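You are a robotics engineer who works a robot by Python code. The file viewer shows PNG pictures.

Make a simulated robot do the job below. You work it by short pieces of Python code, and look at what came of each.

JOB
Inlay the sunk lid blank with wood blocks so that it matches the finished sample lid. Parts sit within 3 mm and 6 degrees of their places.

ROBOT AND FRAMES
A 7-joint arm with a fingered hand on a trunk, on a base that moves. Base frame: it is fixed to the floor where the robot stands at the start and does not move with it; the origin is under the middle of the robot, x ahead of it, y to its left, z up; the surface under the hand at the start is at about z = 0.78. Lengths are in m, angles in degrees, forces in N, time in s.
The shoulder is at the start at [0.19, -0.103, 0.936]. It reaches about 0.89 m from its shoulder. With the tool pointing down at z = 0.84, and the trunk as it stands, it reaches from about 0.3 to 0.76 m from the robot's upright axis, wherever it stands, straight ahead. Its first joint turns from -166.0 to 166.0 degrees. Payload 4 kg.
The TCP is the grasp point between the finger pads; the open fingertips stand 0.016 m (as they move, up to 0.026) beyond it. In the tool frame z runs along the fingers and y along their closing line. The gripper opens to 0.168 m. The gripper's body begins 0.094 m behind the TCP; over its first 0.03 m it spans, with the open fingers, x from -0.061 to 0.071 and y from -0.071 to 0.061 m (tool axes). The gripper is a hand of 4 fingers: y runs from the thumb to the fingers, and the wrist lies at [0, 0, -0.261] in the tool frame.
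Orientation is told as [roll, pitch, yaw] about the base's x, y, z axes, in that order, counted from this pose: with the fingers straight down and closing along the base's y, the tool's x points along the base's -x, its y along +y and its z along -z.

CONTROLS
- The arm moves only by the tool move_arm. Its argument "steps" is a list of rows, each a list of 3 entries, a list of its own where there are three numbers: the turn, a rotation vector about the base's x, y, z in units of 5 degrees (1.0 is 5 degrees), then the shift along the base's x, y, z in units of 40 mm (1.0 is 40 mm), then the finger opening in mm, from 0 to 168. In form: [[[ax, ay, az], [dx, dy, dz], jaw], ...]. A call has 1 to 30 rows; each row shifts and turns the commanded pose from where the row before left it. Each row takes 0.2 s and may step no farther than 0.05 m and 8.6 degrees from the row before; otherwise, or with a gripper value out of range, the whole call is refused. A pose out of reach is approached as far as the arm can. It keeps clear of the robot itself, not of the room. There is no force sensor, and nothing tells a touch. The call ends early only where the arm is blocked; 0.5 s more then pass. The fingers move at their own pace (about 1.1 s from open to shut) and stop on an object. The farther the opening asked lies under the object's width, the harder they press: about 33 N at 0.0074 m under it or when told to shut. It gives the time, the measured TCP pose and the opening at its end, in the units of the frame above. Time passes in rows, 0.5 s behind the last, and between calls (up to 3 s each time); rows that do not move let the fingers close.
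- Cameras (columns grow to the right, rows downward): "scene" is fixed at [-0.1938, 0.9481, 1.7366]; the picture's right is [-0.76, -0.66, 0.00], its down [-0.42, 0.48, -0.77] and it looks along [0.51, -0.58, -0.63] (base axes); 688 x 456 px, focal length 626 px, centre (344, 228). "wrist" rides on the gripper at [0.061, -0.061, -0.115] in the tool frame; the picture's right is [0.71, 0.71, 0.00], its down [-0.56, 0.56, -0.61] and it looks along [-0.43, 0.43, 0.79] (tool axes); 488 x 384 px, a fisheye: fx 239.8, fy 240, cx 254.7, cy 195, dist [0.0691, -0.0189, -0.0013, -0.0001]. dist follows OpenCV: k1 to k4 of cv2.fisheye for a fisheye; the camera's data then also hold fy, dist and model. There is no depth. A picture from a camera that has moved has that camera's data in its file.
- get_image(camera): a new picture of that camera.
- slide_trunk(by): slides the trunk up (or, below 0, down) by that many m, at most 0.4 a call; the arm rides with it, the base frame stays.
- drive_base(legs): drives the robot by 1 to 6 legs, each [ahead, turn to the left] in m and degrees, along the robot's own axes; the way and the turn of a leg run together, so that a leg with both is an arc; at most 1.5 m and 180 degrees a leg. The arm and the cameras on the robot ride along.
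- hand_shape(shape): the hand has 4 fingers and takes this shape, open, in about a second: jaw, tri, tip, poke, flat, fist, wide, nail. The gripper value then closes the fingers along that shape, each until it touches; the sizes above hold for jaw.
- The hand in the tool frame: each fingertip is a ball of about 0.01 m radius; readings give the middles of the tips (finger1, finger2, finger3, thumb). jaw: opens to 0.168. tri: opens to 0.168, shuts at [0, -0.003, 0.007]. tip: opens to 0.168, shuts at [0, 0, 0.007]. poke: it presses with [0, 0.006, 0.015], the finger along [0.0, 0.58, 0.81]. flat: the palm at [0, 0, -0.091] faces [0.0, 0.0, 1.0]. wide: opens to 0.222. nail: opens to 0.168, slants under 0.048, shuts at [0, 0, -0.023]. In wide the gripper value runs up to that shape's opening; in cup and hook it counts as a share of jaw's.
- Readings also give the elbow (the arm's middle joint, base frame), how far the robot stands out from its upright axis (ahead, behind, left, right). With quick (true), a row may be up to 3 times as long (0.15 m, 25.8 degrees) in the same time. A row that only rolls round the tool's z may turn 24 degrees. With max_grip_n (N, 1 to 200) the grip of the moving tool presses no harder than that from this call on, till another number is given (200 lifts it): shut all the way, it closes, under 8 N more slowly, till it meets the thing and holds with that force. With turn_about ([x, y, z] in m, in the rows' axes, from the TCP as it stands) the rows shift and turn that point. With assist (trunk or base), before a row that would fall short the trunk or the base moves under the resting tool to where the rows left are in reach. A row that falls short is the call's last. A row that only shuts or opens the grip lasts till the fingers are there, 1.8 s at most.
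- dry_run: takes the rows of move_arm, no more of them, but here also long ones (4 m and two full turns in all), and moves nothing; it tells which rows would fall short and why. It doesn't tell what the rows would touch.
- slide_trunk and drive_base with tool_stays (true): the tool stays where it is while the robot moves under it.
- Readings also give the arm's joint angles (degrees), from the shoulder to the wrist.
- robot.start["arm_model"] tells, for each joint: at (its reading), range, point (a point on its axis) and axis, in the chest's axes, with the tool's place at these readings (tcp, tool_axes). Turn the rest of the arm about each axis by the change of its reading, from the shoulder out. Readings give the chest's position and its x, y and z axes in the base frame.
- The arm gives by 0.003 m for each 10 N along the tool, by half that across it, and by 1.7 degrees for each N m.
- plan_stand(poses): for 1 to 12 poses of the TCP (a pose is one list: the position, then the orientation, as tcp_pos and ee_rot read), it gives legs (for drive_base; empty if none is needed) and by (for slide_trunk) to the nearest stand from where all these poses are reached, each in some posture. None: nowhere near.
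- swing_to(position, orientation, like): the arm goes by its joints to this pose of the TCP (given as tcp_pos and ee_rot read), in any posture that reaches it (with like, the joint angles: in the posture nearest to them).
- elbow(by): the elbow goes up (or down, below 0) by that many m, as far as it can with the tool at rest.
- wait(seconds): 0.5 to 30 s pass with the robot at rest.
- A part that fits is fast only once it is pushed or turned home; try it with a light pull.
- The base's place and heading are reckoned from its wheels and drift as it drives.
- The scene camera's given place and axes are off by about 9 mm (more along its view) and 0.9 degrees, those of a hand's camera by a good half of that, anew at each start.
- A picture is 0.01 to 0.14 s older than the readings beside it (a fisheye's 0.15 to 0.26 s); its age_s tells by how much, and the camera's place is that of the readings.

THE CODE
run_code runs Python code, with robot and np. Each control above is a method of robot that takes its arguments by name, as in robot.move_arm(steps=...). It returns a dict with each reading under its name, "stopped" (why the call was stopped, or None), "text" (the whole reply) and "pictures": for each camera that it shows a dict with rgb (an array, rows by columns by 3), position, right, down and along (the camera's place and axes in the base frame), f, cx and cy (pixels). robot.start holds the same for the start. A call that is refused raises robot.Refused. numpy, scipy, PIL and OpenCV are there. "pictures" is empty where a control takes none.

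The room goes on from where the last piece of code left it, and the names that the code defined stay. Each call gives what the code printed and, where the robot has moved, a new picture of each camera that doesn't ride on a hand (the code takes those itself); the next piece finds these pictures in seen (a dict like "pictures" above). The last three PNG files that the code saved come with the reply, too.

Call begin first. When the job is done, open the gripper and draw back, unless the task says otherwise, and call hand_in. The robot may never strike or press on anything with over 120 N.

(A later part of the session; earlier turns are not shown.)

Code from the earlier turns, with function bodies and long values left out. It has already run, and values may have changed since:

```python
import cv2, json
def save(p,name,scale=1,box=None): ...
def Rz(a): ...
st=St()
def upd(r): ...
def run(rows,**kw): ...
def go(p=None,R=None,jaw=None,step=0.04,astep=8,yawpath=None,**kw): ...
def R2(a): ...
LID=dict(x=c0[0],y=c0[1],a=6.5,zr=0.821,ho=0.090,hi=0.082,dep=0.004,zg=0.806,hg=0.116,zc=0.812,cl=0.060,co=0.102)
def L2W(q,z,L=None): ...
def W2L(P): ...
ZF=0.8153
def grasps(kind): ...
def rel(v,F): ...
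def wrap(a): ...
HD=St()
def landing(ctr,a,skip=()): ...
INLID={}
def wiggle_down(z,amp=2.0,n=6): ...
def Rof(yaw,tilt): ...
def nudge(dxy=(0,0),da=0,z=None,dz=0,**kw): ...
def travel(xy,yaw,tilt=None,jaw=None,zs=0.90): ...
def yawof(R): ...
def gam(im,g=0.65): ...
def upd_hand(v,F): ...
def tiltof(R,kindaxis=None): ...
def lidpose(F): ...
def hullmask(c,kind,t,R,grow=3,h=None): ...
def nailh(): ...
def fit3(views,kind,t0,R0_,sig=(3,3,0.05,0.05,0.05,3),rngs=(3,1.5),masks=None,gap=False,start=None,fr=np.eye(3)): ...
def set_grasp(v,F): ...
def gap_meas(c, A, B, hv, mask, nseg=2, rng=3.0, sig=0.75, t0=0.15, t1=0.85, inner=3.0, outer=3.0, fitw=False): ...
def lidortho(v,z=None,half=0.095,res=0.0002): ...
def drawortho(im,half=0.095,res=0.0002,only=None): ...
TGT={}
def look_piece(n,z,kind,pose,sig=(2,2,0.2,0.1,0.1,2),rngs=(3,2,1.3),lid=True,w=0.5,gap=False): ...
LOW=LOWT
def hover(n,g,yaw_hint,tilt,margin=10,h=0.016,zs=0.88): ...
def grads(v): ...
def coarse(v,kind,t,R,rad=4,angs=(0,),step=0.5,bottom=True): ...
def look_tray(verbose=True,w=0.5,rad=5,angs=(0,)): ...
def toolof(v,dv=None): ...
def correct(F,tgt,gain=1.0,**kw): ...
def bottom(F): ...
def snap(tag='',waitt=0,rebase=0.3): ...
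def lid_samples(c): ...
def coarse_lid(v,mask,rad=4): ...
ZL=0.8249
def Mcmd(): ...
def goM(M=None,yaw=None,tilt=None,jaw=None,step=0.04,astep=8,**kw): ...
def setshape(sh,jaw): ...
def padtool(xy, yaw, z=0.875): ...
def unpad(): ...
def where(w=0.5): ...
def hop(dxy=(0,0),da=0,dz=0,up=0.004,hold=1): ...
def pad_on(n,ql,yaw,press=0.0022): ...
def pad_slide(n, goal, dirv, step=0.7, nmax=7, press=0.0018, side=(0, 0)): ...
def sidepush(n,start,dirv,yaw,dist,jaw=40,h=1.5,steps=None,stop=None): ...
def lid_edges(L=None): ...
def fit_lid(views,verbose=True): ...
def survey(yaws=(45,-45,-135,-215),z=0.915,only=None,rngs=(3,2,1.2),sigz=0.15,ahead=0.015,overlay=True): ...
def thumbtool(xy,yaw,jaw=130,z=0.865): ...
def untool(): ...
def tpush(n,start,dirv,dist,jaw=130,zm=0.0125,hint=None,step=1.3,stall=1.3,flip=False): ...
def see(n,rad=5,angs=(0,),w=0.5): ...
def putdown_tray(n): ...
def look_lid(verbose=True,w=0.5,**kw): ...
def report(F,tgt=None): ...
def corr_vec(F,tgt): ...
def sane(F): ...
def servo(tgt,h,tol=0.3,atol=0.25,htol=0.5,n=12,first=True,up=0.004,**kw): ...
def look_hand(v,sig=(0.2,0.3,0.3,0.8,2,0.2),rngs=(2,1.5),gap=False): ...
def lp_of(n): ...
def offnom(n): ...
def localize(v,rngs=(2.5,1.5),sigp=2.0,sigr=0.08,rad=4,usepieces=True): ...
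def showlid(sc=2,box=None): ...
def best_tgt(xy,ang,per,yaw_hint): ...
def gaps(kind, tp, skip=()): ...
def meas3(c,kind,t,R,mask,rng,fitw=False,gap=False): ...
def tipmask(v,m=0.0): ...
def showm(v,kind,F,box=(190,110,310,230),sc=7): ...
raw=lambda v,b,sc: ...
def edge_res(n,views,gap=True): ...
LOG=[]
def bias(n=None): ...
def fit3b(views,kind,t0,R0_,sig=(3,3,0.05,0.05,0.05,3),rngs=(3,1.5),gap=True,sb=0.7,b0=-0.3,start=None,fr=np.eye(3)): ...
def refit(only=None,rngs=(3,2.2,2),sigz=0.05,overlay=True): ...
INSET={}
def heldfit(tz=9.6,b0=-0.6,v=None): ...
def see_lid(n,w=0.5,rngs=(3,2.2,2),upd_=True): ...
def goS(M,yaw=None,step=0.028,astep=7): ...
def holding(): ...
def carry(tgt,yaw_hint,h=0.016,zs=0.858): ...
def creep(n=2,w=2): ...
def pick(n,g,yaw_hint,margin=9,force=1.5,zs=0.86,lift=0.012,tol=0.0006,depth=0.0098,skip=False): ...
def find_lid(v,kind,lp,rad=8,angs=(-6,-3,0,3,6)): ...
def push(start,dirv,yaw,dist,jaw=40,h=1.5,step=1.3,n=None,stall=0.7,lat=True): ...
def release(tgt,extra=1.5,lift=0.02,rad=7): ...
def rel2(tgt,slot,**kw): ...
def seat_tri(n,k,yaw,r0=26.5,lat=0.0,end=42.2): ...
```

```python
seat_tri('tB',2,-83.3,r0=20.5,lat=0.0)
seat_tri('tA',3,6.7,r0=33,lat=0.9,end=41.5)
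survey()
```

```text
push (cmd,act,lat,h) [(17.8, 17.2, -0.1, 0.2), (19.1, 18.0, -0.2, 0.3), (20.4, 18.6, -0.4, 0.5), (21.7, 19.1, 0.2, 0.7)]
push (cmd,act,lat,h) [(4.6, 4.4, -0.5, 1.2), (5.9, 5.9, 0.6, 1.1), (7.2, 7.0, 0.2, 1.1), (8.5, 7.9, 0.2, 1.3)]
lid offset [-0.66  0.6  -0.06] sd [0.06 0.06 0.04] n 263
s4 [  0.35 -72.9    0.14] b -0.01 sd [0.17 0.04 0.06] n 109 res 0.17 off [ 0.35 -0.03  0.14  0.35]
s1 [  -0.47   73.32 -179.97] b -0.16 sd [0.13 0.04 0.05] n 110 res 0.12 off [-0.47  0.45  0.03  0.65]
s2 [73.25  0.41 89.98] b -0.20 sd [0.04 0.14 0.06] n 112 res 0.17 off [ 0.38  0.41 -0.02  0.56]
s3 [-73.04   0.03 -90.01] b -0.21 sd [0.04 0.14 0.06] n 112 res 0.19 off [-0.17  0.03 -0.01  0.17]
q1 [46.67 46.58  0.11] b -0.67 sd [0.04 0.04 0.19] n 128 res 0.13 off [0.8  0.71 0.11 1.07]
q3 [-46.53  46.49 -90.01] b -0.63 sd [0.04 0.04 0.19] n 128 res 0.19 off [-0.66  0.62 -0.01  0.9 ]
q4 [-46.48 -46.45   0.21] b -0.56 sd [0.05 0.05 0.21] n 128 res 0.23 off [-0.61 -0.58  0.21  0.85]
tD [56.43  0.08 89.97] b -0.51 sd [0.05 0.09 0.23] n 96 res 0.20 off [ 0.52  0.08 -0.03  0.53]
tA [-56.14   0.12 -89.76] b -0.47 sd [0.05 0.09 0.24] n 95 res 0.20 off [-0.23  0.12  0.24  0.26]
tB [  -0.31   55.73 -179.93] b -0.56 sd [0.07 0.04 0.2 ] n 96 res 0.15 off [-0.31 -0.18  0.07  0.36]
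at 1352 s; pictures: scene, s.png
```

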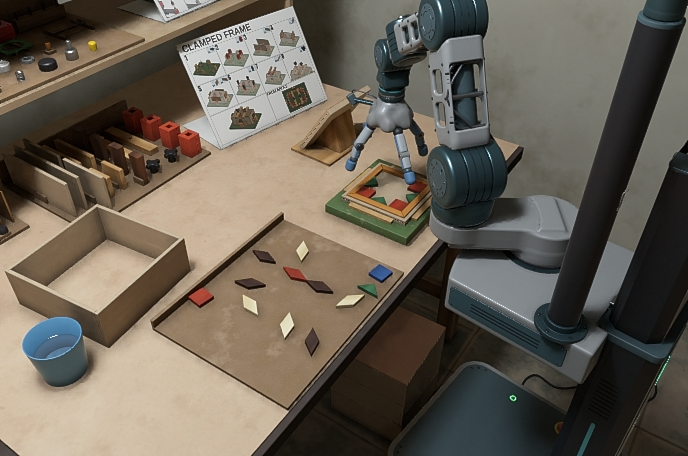

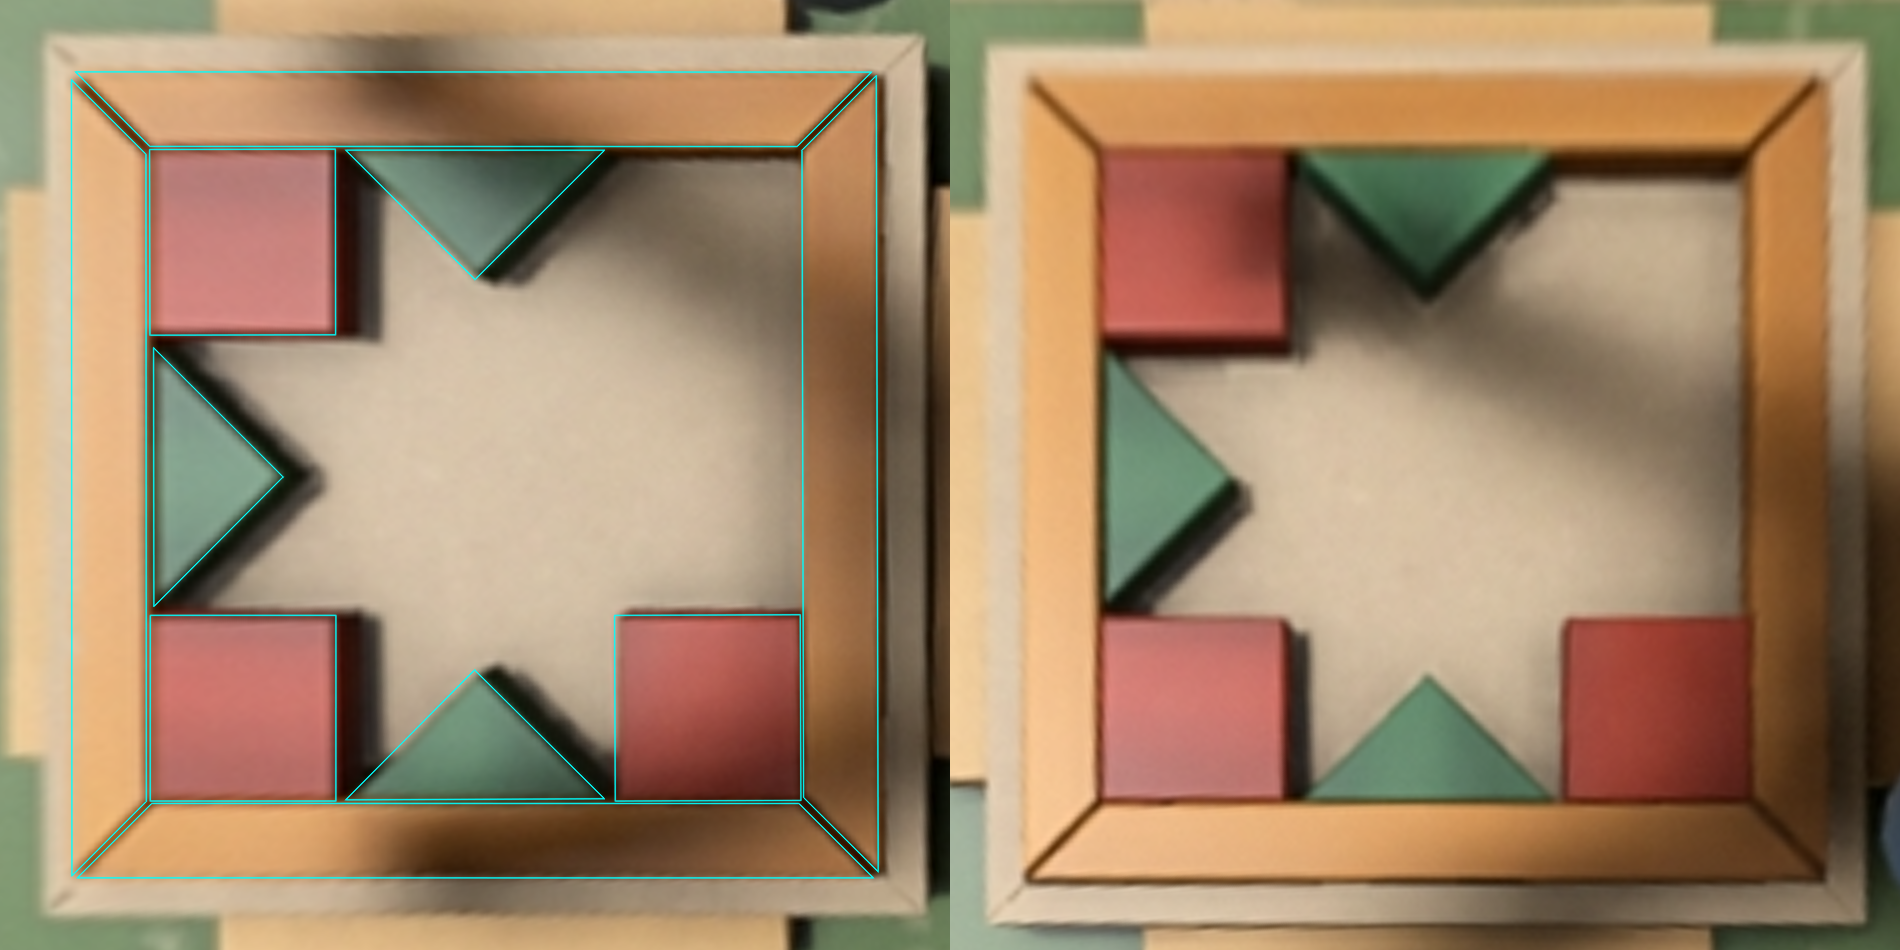

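```python
seat_tri('tB',2,-83.3,r0=33,lat=-0.2,end=43.0)
survey(only=['tB'])
goM(Mcmd(),jaw=35)
ok=pick('c2',grasps('di')[0],-134,margin=9,zs=0.88)
if ok: creep()
```

```text
push (cmd,act,lat,h) [(6.1, 5.4, -0.9, 0.9), (7.4, 6.5, -0.0, 1.0), (8.7, 7.5, -0.1, 0.8), (10.0, 7.9, -0.2, 0.8)]
lid offset [-0.6   0.59 -0.04] sd [0.06 0.06 0.04] n 251
tB [   0.75   56.58 -179.96] b -0.63 sd [0.08 0.05 0.21] n 96 res 0.11 off [0.75 0.66 0.04 1.  ]
tray dx [ 0.2  -0.79  0.59 -0.    0.   -0.19] sd [0.04 0.18 0.29 0.05 0.05 0.12] n 26 res 0.09 | err [ 0.99 -0.76] -0.11 depth -6.02 cmd -6.77
tray dx [-0.45  0.69 -0.42  0.    0.   -0.06] sd [0.04 0.19 0.27 0.05 0.05 0.12] n 26 res 0.12 | err [-0.89  0.36] -0.18 depth 6.31 cmd 6.64
tray dx [-0.62  0.5  -0.12 -0.    0.    0.01] sd [0.04 0.18 0.26 0.05 0.05 0.12] n 26 res 0.10 | err [-0.89 -0.09] -0.1 depth 6.32 cmd 6.52
tray dx [ 0.19 -0.31  0.66 -0.    0.   -0.21] sd [0.04 0.18 0.27 0.05 0.05 0.12] n 26 res 0.09 | err [0.08 0.32] -0.32 depth 6.49 cmd 6.11
w [18.6] z [0.8091]
tray dx [ 2.99 -2.06  0.26 -0.    0.   -0.4 ] sd [0.04 0.2  0.28 0.05 0.05 0.12] n 21 res 0.07 | err [ 2.8  -1.94] -0.0 depth 8.15 cmd 8.68
closed w 21.1 f2 [-0.3 23.6  8.2] th [  0.2 -18.1   7. ] side [120.6   0.2 -10.1] z 0.8087 0.8061
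in hand [ 0.54  3.32 10.98]
lifted dx [ 0.01 -0.96 -0.26 -0.14 -0.9  -0.04] sd [0.1  0.11 0.23 0.72 0.72 0.14] n 21 res 0.09
lifted w 20.5 f2 [-0.4 23.2  6.9] th [  0.2 -19.    6.7] side [120.6   0.2 -10.1] z 0.8162 0.8175
OK
  creep [ 0.29 -0.33 -1.8  -0.89 -3.38 -0.33] n 21 res 0.09 w 20.5
  creep [ 0.29 -0.33 -1.79 -0.95 -3.36 -0.33] n 21 res 0.12 w 20.5
at 1408 s; pictures: scene, s.png, a.png
```

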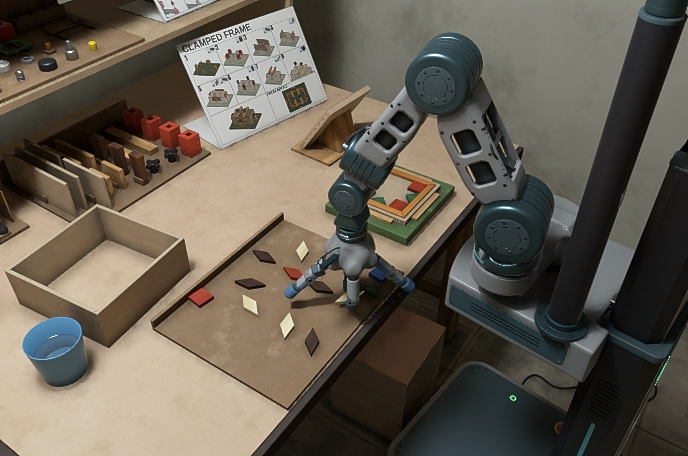

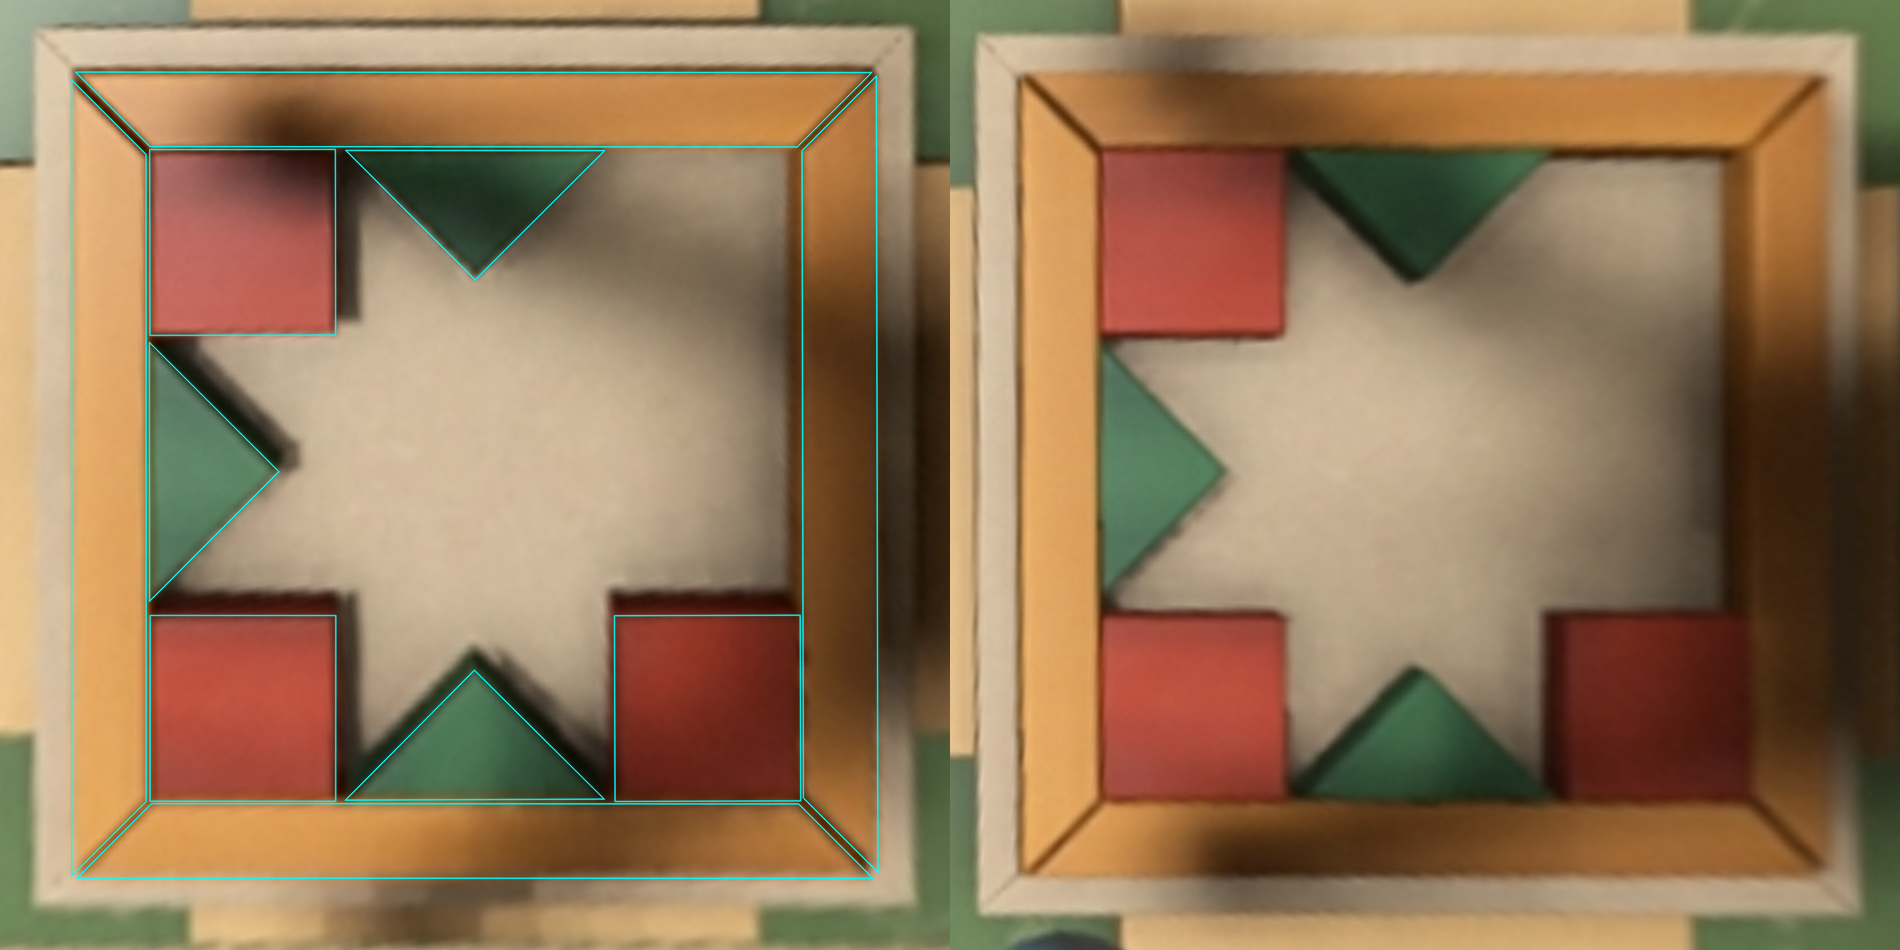

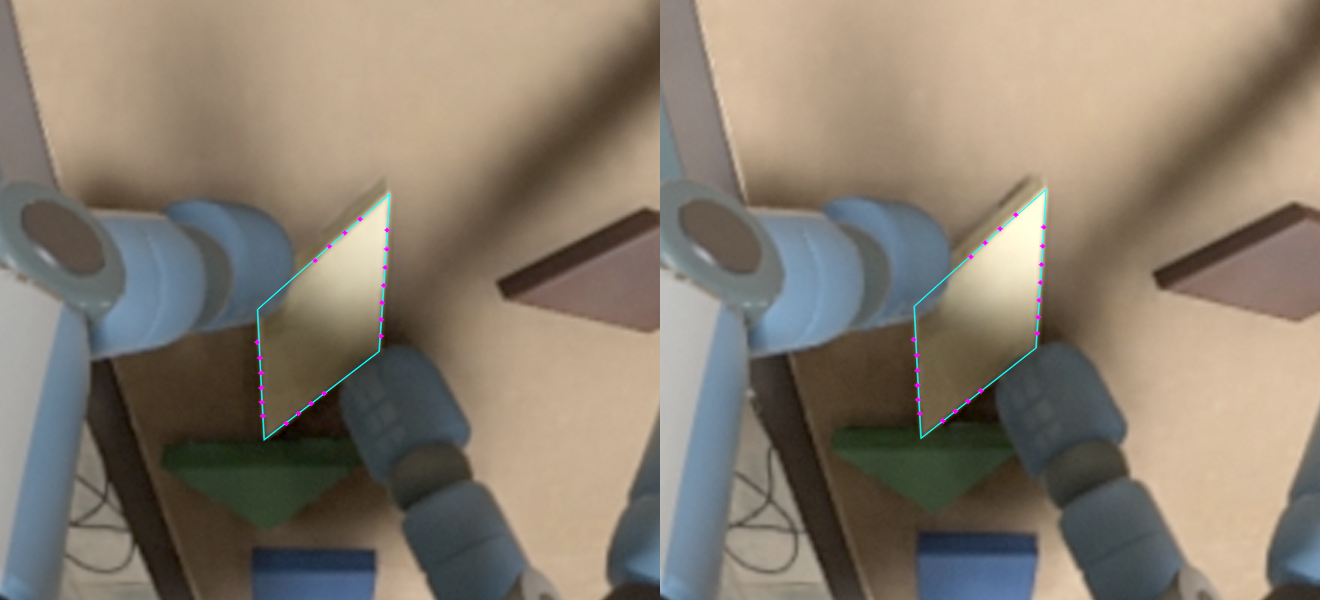

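```python
def regrasp_model(tz=None):
    v=snap('hand',0.5); p,R=toolof(v); F=fit3b(v,HD.kind,p+R@HD.t,R@HD.R0,sig=(1,1,0.01,0.3,0.3,1),rngs=(2.5,2),gap=False,b0=0,fr=Rz(yawof(R))); set_grasp(v,F); HD.v,HD.F=v,F
    print('in hand',np.round(HD.t0*1000,2),'b %.2f res %.2f n %d'%(F['b'],F['res'],F['n']))
regrasp_model()
tgt=best_tgt((8,-8),157.5,180,-100); print(tgt,gaps('di',tgt))
if carry(tgt,-100):
    ok=servo(tgt,10.5,tol=1.5,atol=2,htol=0.5,n=5); print(ok); HF=heldfit(tz=HD.t0[2]*1000)
    if ok: HD.F=HF[0]; rel2(tgt,'D3'); bias()
```

```text
in hand [ 0.46  2.32 11.25] b 0.13 res 0.07 n 21
[  8.   -8.  -22.5] {}
yaw -38.4 [-41.3, 75.1, 29.9, 111.8, 0.0, 38.5, -85.3] 0.0201
  err [0.56 0.61 0.21] nail 15.6 bot 13.6 tilt [-0.8 -0.7] | loc n21 r0.29 [ 0.7  0.2 -0. ] | fit [-0.   0.4 -0.2 -0.4  0.7  0.2] n20 r0.09 w 20.1
  err [-0.18  0.17  0.31] nail 10.3 bot 8.3 tilt [-0.9 -0.6] | loc n20 r0.27 [ 0.1  0.1 -0. ] | fit [-0.   0.4 -0.2 -0.3  0.8  0.3] n21 r0.10 w 20.1
True
  held False t [ 0.62  2.64 11.25] [  7.66  -7.8  -22.27] res 0.06 b -0.20 20
  held True t [ 0.73  2.65 11.25] [  7.6   -7.71 -22.53] res 0.06 b -0.21 20
w 20.1 -> 20.7
dropped [  5.26  -8.49 -31.16] b 0.72 res 0.35 n 17 [ 0.1  0.1 -0. ]
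placed [  7.77  -8.77 -33.65] b -0.26 res 0.09 n 28
q1 land-held (lid) [-0.06 -1.15] 0.36 tool xy [ 0.06 -1.15] t [-0.15  1.67 10.99]
q3 land-held (lid) [ 1.4  -1.73] -0.36 tool xy [-1.38 -1.74] t [0.23 1.17 9.66]
tD land-held (lid) [-6.02  0.19] 1.07 tool xy [ 0.14 -6.03] t [-0.4   4.44  9.93]
tA land-held (lid) [0.58 0.42] -4.7 tool xy [0.41 0.59] t [-0.74 -4.31 10.7 ]
tB land-held (lid) [ 0.79 -4.98] -0.95 tool xy [0.76 4.99] t [ 0.23 -0.6  10.17]
c2 land-held (lid) [ 0.1  -0.98] -11.37 tool xy [-0.77 -0.61] t [ 0.62  2.64 11.25]
at 1422 s; pictures: scene, a.png
```

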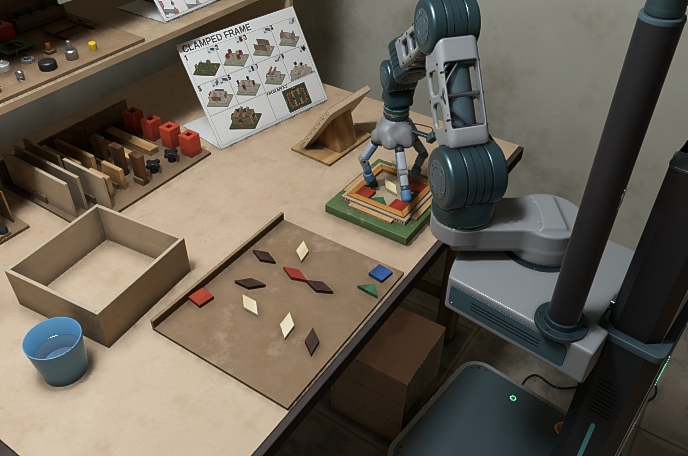

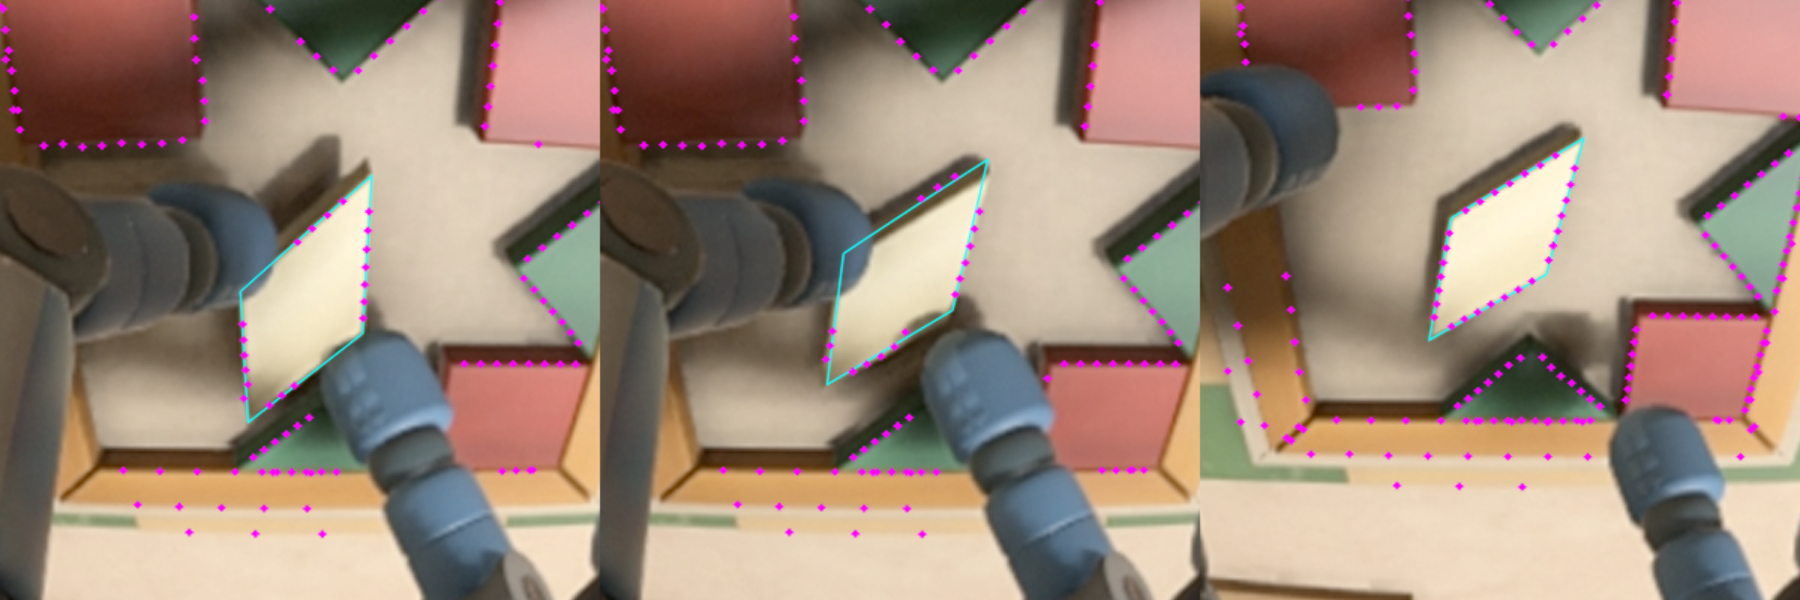

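```python
def pick_lid(n,g,yaw_hint,margin=9,force=1.5,depth=0.0092,lift=0.006,tol=0.0006):
    kind,pose=INLID[n]; ctr=pose[:2]+R2(pose[2])@np.array(g[0]); yaw=pose[2]+g[1]-90; yaw=yaw_hint+wrap(yaw-yaw_hint)
    HD.n=n; HD.kind=kind; HD.g=g; HD.open=g[2]*1000+margin; HD.held=False; HD.moving=n
    travel(ctr,yaw,0,HD.open,zs=0.852); nudge(z=ZL+LOW+0.005,step=0.01)
    def look(gap=True):
        v=snap('pl',0.5,rebase=0); HD.moving=n; localize(v); po=INLID[n][1]
        F=fit3b(v,kind,np.r_[po[:2],ZL],Rz(po[2]),sig=(3,3,0.01,0.05,0.05,3),rngs=(3,2.2,2),gap=gap); INLID[n][1]=F['pose'].copy(); HD.v,HD.F=v,F
        p,R=toolof(v); M=p+R@st.m; c=F['t'][:2]+R2(F['pose'][2])@np.array(g[0])
        return c-M[:2],wrap(F['pose'][2]+g[1]-90-yawof(R)),ZL-M[2]+LOW
    e,ea,d=look(); nudge(e,ea,dz=d-0.0062,step=0.006)
    for i in range(3):
        e,ea,d=look()
        if np.linalg.norm(e)<tol and abs(ea)<0.6: break
        if i<2: hop(e*0.7,ea*0.8,up=0.003)
    nudge(dz=d-depth); go(jaw=0,max_grip_n=force); ws=[st.r['gripper_width']*1000]
    for i in range(9):
        if ws[-1]<g[2]*1000-1.6 or (i>1 and ws[-1]<g[2]*1000+0.5 and abs(ws[-1]-ws[-3])<0.4): break
        dd=0.0003; st.p=st.p+[0,0,dd]; run([[[0,0,0],[0,0,dd/0.04],0.],[[0,0,0],[0,0,0],0.],[[0,0,0],[0,0,0],0.]]); ws.append(st.r['gripper_width']*1000)
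    upd(robot.wait(seconds=0.5)); e,ea,d=look(); set_grasp(HD.v,HD.F); w0=st.r['gripper_width']; print('w',np.round(ws,1),round(w0*1000,1),'depth %.1f'%(d*1000),'in hand',np.round(HD.t0*1000,2))
    nudge(dz=0.003,step=0.00075); nudge(dz=lift-0.003,step=0.003); upd(robot.wait(seconds=0.5))
    ok=abs(st.r['gripper_width']-w0)<0.002 and holding()
    if ok: INLID.pop(n); HD.moving=None; regrasp_model()
    else: HD.held=False
    print('OK' if ok else 'LOST'); return ok
def droptest(n,g,yh,ang,**kw):
    pk={k:kw.pop(k) for k in ('depth','force') if k in kw}; h=kw.pop('h',10.3)
    if not pick_lid(n,g,yh,**pk): return
    tgt=best_tgt((8,-8),ang,180,yh); servo(tgt,h,tol=2.5,atol=20,htol=0.5,n=4); HF=heldfit(tz=HD.t0[2]*1000); HD.F=HF[0]; rel2(tgt,TGT[n],**kw); L=LOG[-1]; d=L['land']-L['held']; dl=R2(LID['a']-L['yaw'])@d[:2]
    print('==> shift tool',np.round([-dl[0],dl[1]],2),'rot %.1f'%wrap(d[2]),kw)
for i in range(2): droptest('c2',grasps('di')[0],-40,157.5,extra=40)
```

```text
w [22.8] 23.3 depth 8.9 in hand [-0.57 -0.6  10.24]
in hand [-0.75 -0.62 10.24] b -0.30 res 0.08 n 20
OK
  err [ -0.99  -1.49 -10.73] nail 7.0 bot 6.2 tilt [-2.   0.4] | loc n16 r0.30 [ 0.8  0.  -0.2] | fit [ 0.1  0.1 -0.1 -0.3  1.9  0.3] n20 r0.08 w 23.3
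Traceback (most recent call last):
  File "code122", line 28, in droptest
    tgt=best_tgt((8,-8),ang,180,yh); servo(tgt,h,tol=2.5,atol=20,htol=0.5,n=4); HF=heldfit(tz=HD.t0[2]*1000); HD.F=HF[0]; rel2(tgt,TGT[n],**kw); L=LOG[-1]; d=L['land']-L['held']; dl=R2(LID['a']-L['yaw'])@d[:2]
                                     ~~~~~^^^^^^^^^^^^^^^^^^^^^^^^^^^^^^^^^^^^
  File "code72", line 29, in servo
    hop(e*g,ea*(1.0 if i==0 else 0.6),eh*(1 if abs(eh)>0.0012 else 0.6),up=max(up+min(eh,0)*0,0.003) if eh>-0.003 else -eh)
    ~~~^^^^^^^^^^^^^^^^^^^^^^^^^^^^^^^^^^^^^^^^^^^^^^^^^^^^^^^^^^^^^^^^^^^^^^^^^^^^^^^^^^^^^^^^^^^^^^^^^^^^^^^^^^^^^^^^^^^^
  File "code61", line 5, in hop
    st.p=st.p+d; st.yaw+=da; st.R=Rof(st.yaw,st.tilt); return run(rows)
                                                              ~~~^^^^^^
  File "code4", line 26, in run
    r=upd(robot.move_arm(steps=rows[i:i+30],**kw))
          ~~~~~~~~~~~~~~^^^^^^^^^^^^^^^^^^^^^^^^^
Refused: row 1 steps farther than a row can; nothing moved
at 1431 s; pictures: scene
```

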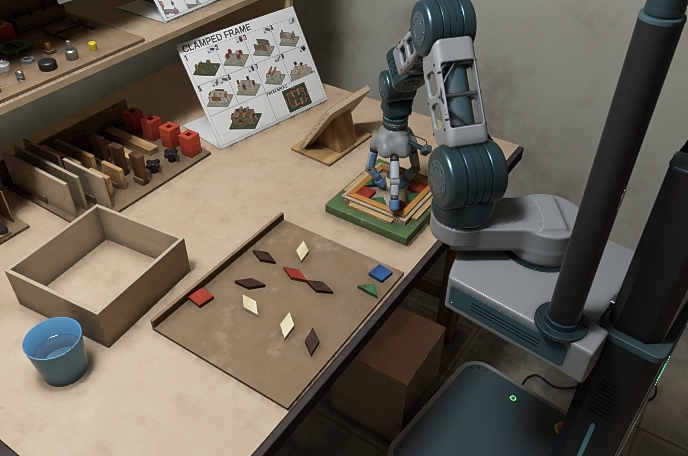

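```python
st.p,st.R=HD.v['cmd'][0].copy(),HD.v['cmd'][1].copy(); st.yaw=st.yaw+wrap(yawof(st.R)-st.yaw); print(st.yaw,st.r['ee_rot'],st.p,st.r['tcp_pos'])
def hop(dxy=(0,0),da=0,dz=0,up=0.004,hold=1):
    j=float(st.jaw); d=np.r_[dxy,dz]; r_=st.R@st.m; d=d-(Rz(da)@r_-r_); n=int(max(1,np.ceil(abs(da)/7)))
    rows=[[[0,0,float(da/5/n)],[float(d[0]/0.04/n),float(d[1]/0.04/n),float((d[2]+up)/0.04/n)],j]]*n+[[[0,0,0],[0,0,0],j]]*hold+[[[0,0,0],[0,0,-up/0.04],j]]
    st.p=st.p+d; st.yaw+=da; st.R=Rof(st.yaw,st.tilt); return run(rows)
def dropnow(n,yh,ang,h=10.3,**kw):
    tgt=best_tgt((8,-8),ang,180,yh); servo(tgt,h,tol=2.5,atol=5,htol=0.5,n=4); HF=heldfit(tz=HD.t0[2]*1000); HD.F=HF[0]; rel2(tgt,TGT[n],**kw); L=LOG[-1]; d=L['land']-L['held']; dl=R2(LID['a']-L['yaw'])@d[:2]
    print('==> shift tool',np.round([-dl[0],dl[1]],2),'rot %.1f'%wrap(d[2]),kw)
dropnow('c2',-40,157.5,extra=40)
for i in range(2):
    if pick_lid('c2',grasps('di')[0],-40): dropnow('c2',-40,157.5,extra=40)
```

```text
-49.42898906305038 [0.0, 0.1, -49.5] [ 0.5442 -0.0928  0.8415] [0.5431, -0.0921, 0.8422]
  err [ -0.99  -1.52 -10.71] nail 7.0 bot 6.2 tilt [-2.1  0.5] | loc n16 r0.29 [ 0.8  0.  -0.2] | fit [ 0.2  0.1 -0.1 -0.3  2.   0.3] n20 r0.08 w 23.3
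  err [ 0.07 -0.18 -0.08] nail 9.8 bot 9.0 tilt [-2.4  0.6] | loc n19 r0.27 [ 0.7 -0.1 -0.6] | fit [ 0.2  0.1 -0.1 -0.3  2.3  0.3] n20 r0.10 w 23.3
  held False t [-0.81 -0.56 10.23] [  7.93  -8.12 -22.98] res 0.12 b -0.31 20
  held True t [-0.69 -0.52 10.23] [  7.88  -8.01 -23.1 ] res 0.11 b -0.35 20
w 23.3 -> 62.199999999999996
dropped [  7.83  -8.44 -17.74] b -0.33 res 0.07 n 28 [ 0.7 -0.1 -0.5]
placed [  7.83  -8.36 -17.7 ] b -0.22 res 0.11 n 28
==> shift tool [-0.1  -0.24] rot 5.3 {'extra': 40}
w [18.4] 23.7 depth 9.2 in hand [-0.28  0.58  9.9 ]
in hand [-0.42  0.53  9.9 ] b -0.28 res 0.11 n 21
OK
  err [ 0.32 -0.17  4.81] nail 5.8 bot 5.2 tilt [-1.5  0.4] | loc n20 r0.29 [ 1.5  0.2 -0.1] | fit [ 0.2  0.1 -0.2 -0.1  1.5  0.2] n19 r0.11 w 23.7
  err [0.38 0.29 0.3 ] nail 10.5 bot 9.8 tilt [-1.5  0.4] | loc n18 r0.28 [ 1.6  0.3 -0.1] | fit [ 0.2  0.1 -0.3 -0.1  1.5  0.4] n20 r0.09 w 23.7
  held False t [-0.37  0.55  9.9 ] [  8.15  -7.65 -22.4 ] res 0.07 b -0.32 21
  held True t [-0.21  0.53  9.9 ] [  8.03  -7.55 -22.62] res 0.06 b -0.36 21
w 23.7 -> 62.9
dropped [  6.88  -8.93 -19.51] b -0.35 res 0.08 n 28 [ 1.6  0.3 -0.1]
placed [  6.94  -8.98 -19.3 ] b -0.24 res 0.06 n 28
==> shift tool [-0.1 -1.8] rot 3.1 {'extra': 40}
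w [22.4] 23.5 depth 9.0 in hand [-0.02 -0.15 10.12]
in hand [-0.11 -0.16 10.12] b -0.30 res 0.07 n 21
OK
  err [-0.79 -1.22  3.48] nail 6.0 bot 5.0 tilt [-1.8  0.5] | loc n19 r0.28 [ 1.5 -0.3 -0.5] | fit [ 0.2  0.1 -0.3 -0.3  1.8  0.3] n21 r0.11 w 23.5
  err [ 0.52 -0.33  0.04] nail 10.2 bot 9.3 tilt [-1.6  0.3] | loc n18 r0.32 [ 2.1 -0.5 -0.4] | fit [ 0.2  0.1 -0.3 -0.3  1.7  0.3] n22 r0.12 w 23.5
  held False t [-0.09 -0.18 10.12] [  8.28  -8.29 -22.73] res 0.07 b -0.30 22
  held True t [ 0.05 -0.18 10.12] [  8.18  -8.19 -22.86] res 0.06 b -0.34 21
w 23.5 -> 62.8
dropped [  8.53  -5.13 -20.28] b -0.34 res 0.07 n 28 [ 2.  -0.5 -0.3]
placed [  8.6   -5.16 -20.21] b -0.29 res 0.09 n 28
==> shift tool [2.   2.43] rot 2.5 {'extra': 40}
at 1470 s; pictures: scene, a.png
```

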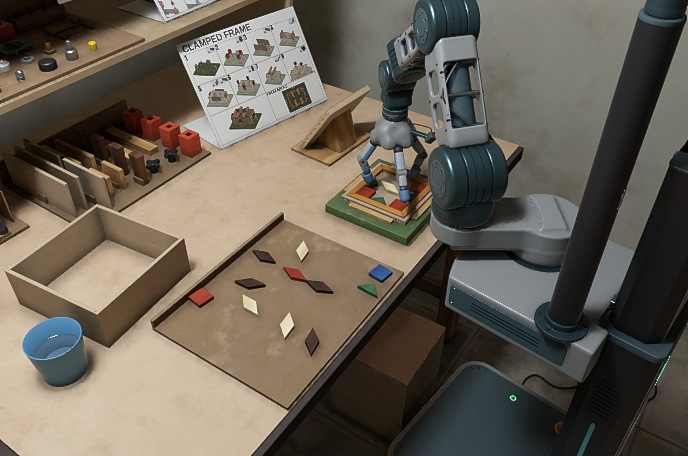

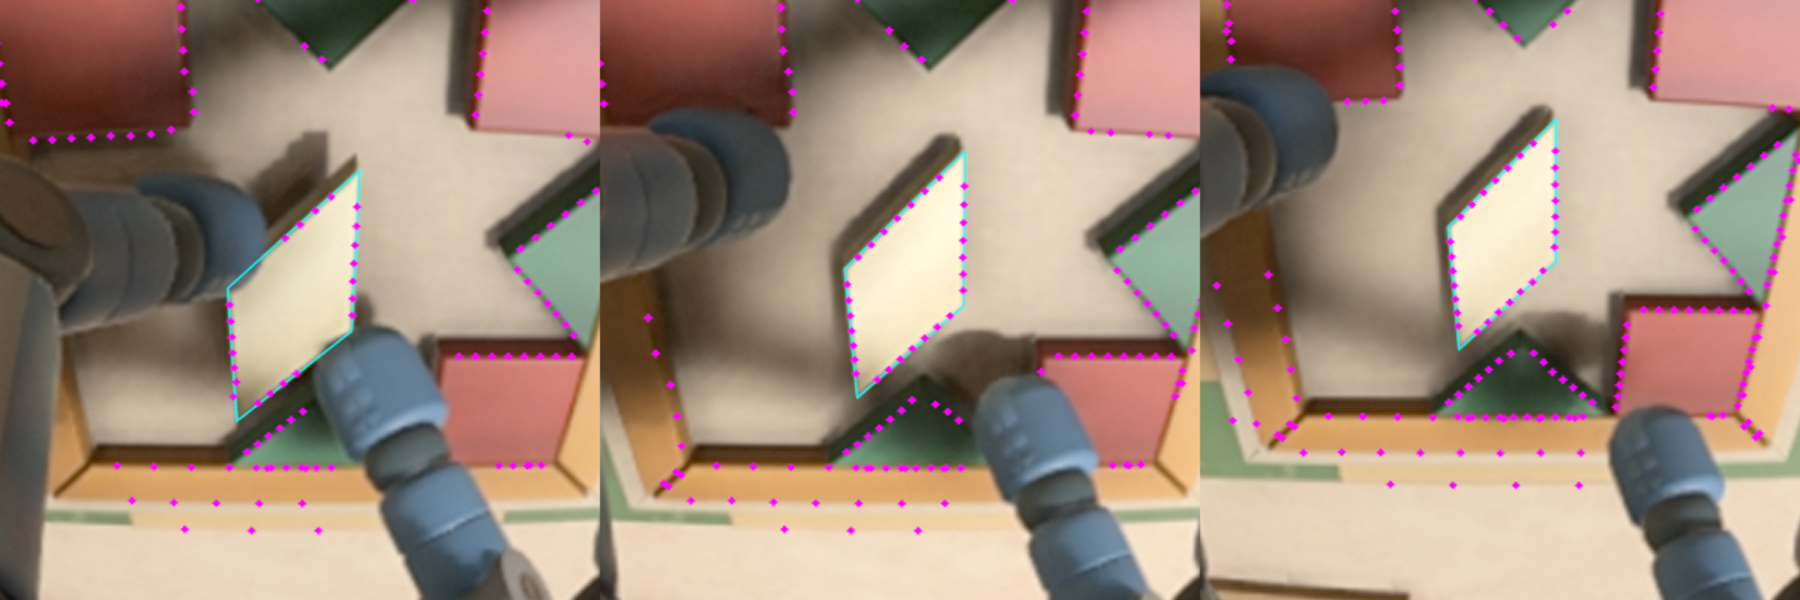

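```python
def refind(n):
    nudge(z=ZL+LOW+0.02,step=0.01); go(jaw=90); v=snap('x',0.6); HD.moving=n; HD.held=False; localize(v); HD.moving=None
    F=find_lid(v,INLID[n][0],lp_of(n),rad=7,angs=(-12,-8,-4,0,4,8,12)); INLID[n][1]=F['pose'].copy(); HD.v,HD.F=v,F; print('found',np.round(lidpose(F),2),F['res'],F['n'])
for dep in (0.0078,0.0068):
    if pick_lid('c2',grasps('di')[0],-40,depth=dep):
        creep(2,4); 
        M=Mcmd(); goS(M+[0.008,0,0],st.yaw+10); goS(M,st.yaw-10)
        if holding(): dropnow('c2',-40,157.5,extra=40)
        else: print('lost in move'); INLID['c2']=['di',HD.F['pose'].copy()]; refind('c2'); break
    else: refind('c2'); break
```

```text
w [24.] 21.7 depth 7.2 in hand [ 0.62  0.15 11.91]
LOST
found [  8.53  -7.81 -16.41] 0.0975421274973076 28
at 1484 s; pictures: scene
```

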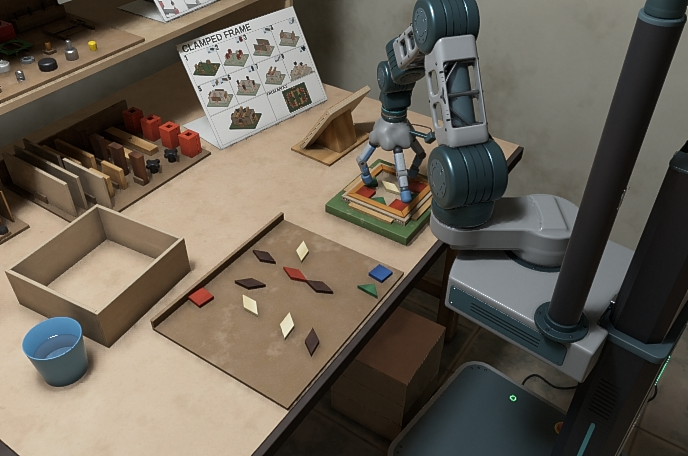

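```python
def dpos(k,delta=0,lat=0):
    a=22.5+45*k; return R2(a)@[35.11+delta,lat]+np.array([0.05,0.05]),a
if pick_lid('c2',grasps('di')[0],-40,lift=0.016):
    xy,a=dpos(3,-6); tgt=best_tgt(xy,a,180,-40); print(tgt,gaps('di',tgt))
    if carry(tgt,-40,h=0.014,zs=ZF+LOW+0.016):
        ok=servo(tgt,10.6,tol=0.5,atol=0.6,htol=0.5,n=6); HF=heldfit(tz=HD.t0[2]*1000); HD.F=HF[0]
        if ok: rel2(tgt,'D3',extra=20); L=LOG[-1]; print(L['land']-L['held'])
```

```text
w [24.1] 24.3 depth 9.4 in hand [-0.45  0.48  9.74]
in hand [-0.48  0.4   9.74] b -0.31 res 0.11 n 19
OK
[-26.8441  11.1899 -22.5   ] {'q3': 3.66, 'tA': 3.23}
yaw -38.0 [-42.9, 78.0, 24.5, 121.0, 0.0, 34.6, -87.1] 0.0243
  err [ 1.32 -0.37  0.35] nail 13.7 bot 13.1 tilt [-1.7  0.7] | loc n27 r0.23 [ 1.  -0.1 -0.2] | fit [ 0.1  0.  -0.3 -0.   2.   0.1] n20 r0.12 w 24.3
  err [-0.   -0.01 -0.14] nail 10.4 bot 9.9 tilt [-1.9  0.8] | loc n26 r0.19 [ 1.1 -0.4 -0.5] | fit [ 0.1  0.  -0.3  0.   2.1  0.2] n20 r0.14 w 24.3
  held False t [-0.31  0.3   9.74] [-27.11  11.26 -23.02] res 0.14 b -0.31 21
  held True t [-0.3   0.37  9.74] [-27.07  11.31 -22.87] res 0.07 b -0.43 21
w 24.299999999999997 -> 44.2
dropped [-27.46  11.38 -23.94] b -0.40 res 0.08 n 28 [ 1.1 -0.4 -0.4]
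placed [-27.35  11.28 -23.72] b -0.28 res 0.09 n 28
[-0.2422  0.0146 -0.7033]
at 1502 s; pictures: scene, a.png
```

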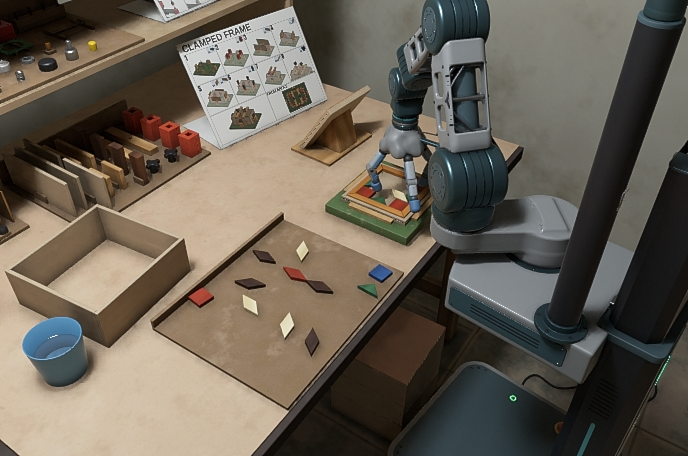

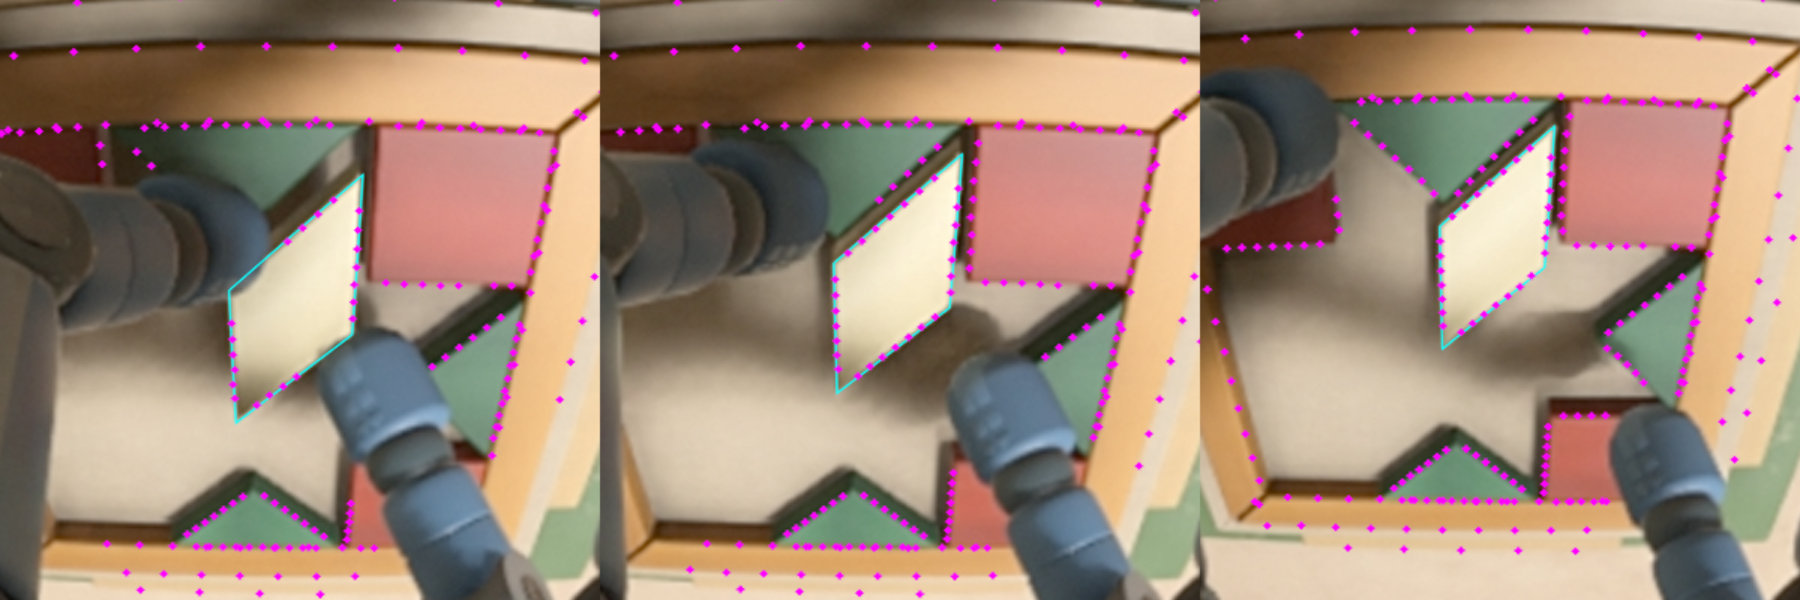

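```python
def drel(n,k=None):
    k=int(TGT[n][1]) if k is None else k; xy,a=dpos(k); lp=lp_of(n); d=R2(-a)@(lp[:2]-xy); return np.r_[d,(lp[2]-a+90)%180-90]
def track(n,pred=(0,0),w=0.5):
    INLID[n][1][:2]+=R2(LID['a'])@np.array(pred)/1000
    v=snap('tr',w,rebase=0); HD.moving=n; HD.held=False; localize(v); k,po=INLID[n]
    F=fit3b(v,k,np.r_[po[:2],ZL],Rz(po[2]),sig=(2,2,0.05,0.1,0.1,2),rngs=(3,2.2,2),b0=INSET.get(n,-0.3),sb=0.25); INLID[n][1]=F['pose'].copy(); HD.v,HD.F,HD.kind=v,F,k
    p,R=toolof(v); HD.M=p+R@st.m; HD.moving=None; return F
def vpush(n,delta=1.0,jaw=4,flip=False,lat=0.0):
    k=int(TGT[n][1]); xy,a=dpos(k); u=R2(a)@[1,0]; nl=R2(a)@[0,1]; uw=R2(LID['a'])@u; nw=R2(LID['a'])@nl
    yaw=-85+wrap(a+LID['a']+(0 if flip else 180)+85); d=drel(n); apex=lp_of(n)[:2]-R2(a+d[2])@[34.4,0]; s=apex+u*3
    q=L2W(s/1000,0)[0,:2]; HD.held=False; travel(q,yaw,0,jaw,zs=0.852); nudge(z=ZF+LOW+0.014,step=0.015); track(n)
    nudge(q-HD.M[:2],dz=(ZF+LOW+0.0014)-HD.M[2],step=0.006); track(n); last=None
    for i in range(14):
        d=drel(n); m=R2(-a)@(W2L(HD.M)[0]*1000); off=m[0]-(35.11+d[0]-34.4)
        print('  piece',np.round(d,2),'M',np.round(m,1),'off %.1f h %.1f n %d res %.2f'%(off,(HD.M[2]-ZF-LOW)*1000,HD.F['n'],HD.F['res']))
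        if d[0]>delta-0.35 or off>13: break
        ds=float(np.clip(delta-d[0]+max(0,7.5-off),0.9,3.0 if delta-d[0]>3.5 else 1.2))
        nudge((uw*ds+nw*np.clip(lat-m[1],-1,1)*0.6)/1000,step=0.003); track(n,u*min(ds,max(0,off+ds-9.0)))
    save(showlid(),'a.png'); go(jaw=jaw+5); nudge(-uw*0.002,dz=0.003); nudge(dz=0.014,step=0.008); go(jaw=90); track(n); print('final',np.round(drel(n),2))
vpush('c2',1.0)
```

```text
piece [-5.08  0.05 -1.27] M [-1.9  0.7] off 2.5 h 1.2 n 23 res 0.06
  piece [-3.06 -0.02 -1.66] M [0.6 0.6] off 2.9 h 1.1 n 23 res 0.06
  piece [-0.17 -0.06 -1.63] M [3.4 0.4] off 2.9 h 0.9 n 22 res 0.05
  piece [ 0.65 -0.34 -0.75] M [ 4.3 -0.2] off 2.9 h 0.8 n 22 res 0.03
  piece [ 1.92 -0.26 -1.01] M [6.3 0.1] off 3.7 h 1.7 n 22 res 0.04
final [ 1.81 -0.21 -1.03]
at 1514 s; pictures: scene, a.png
```

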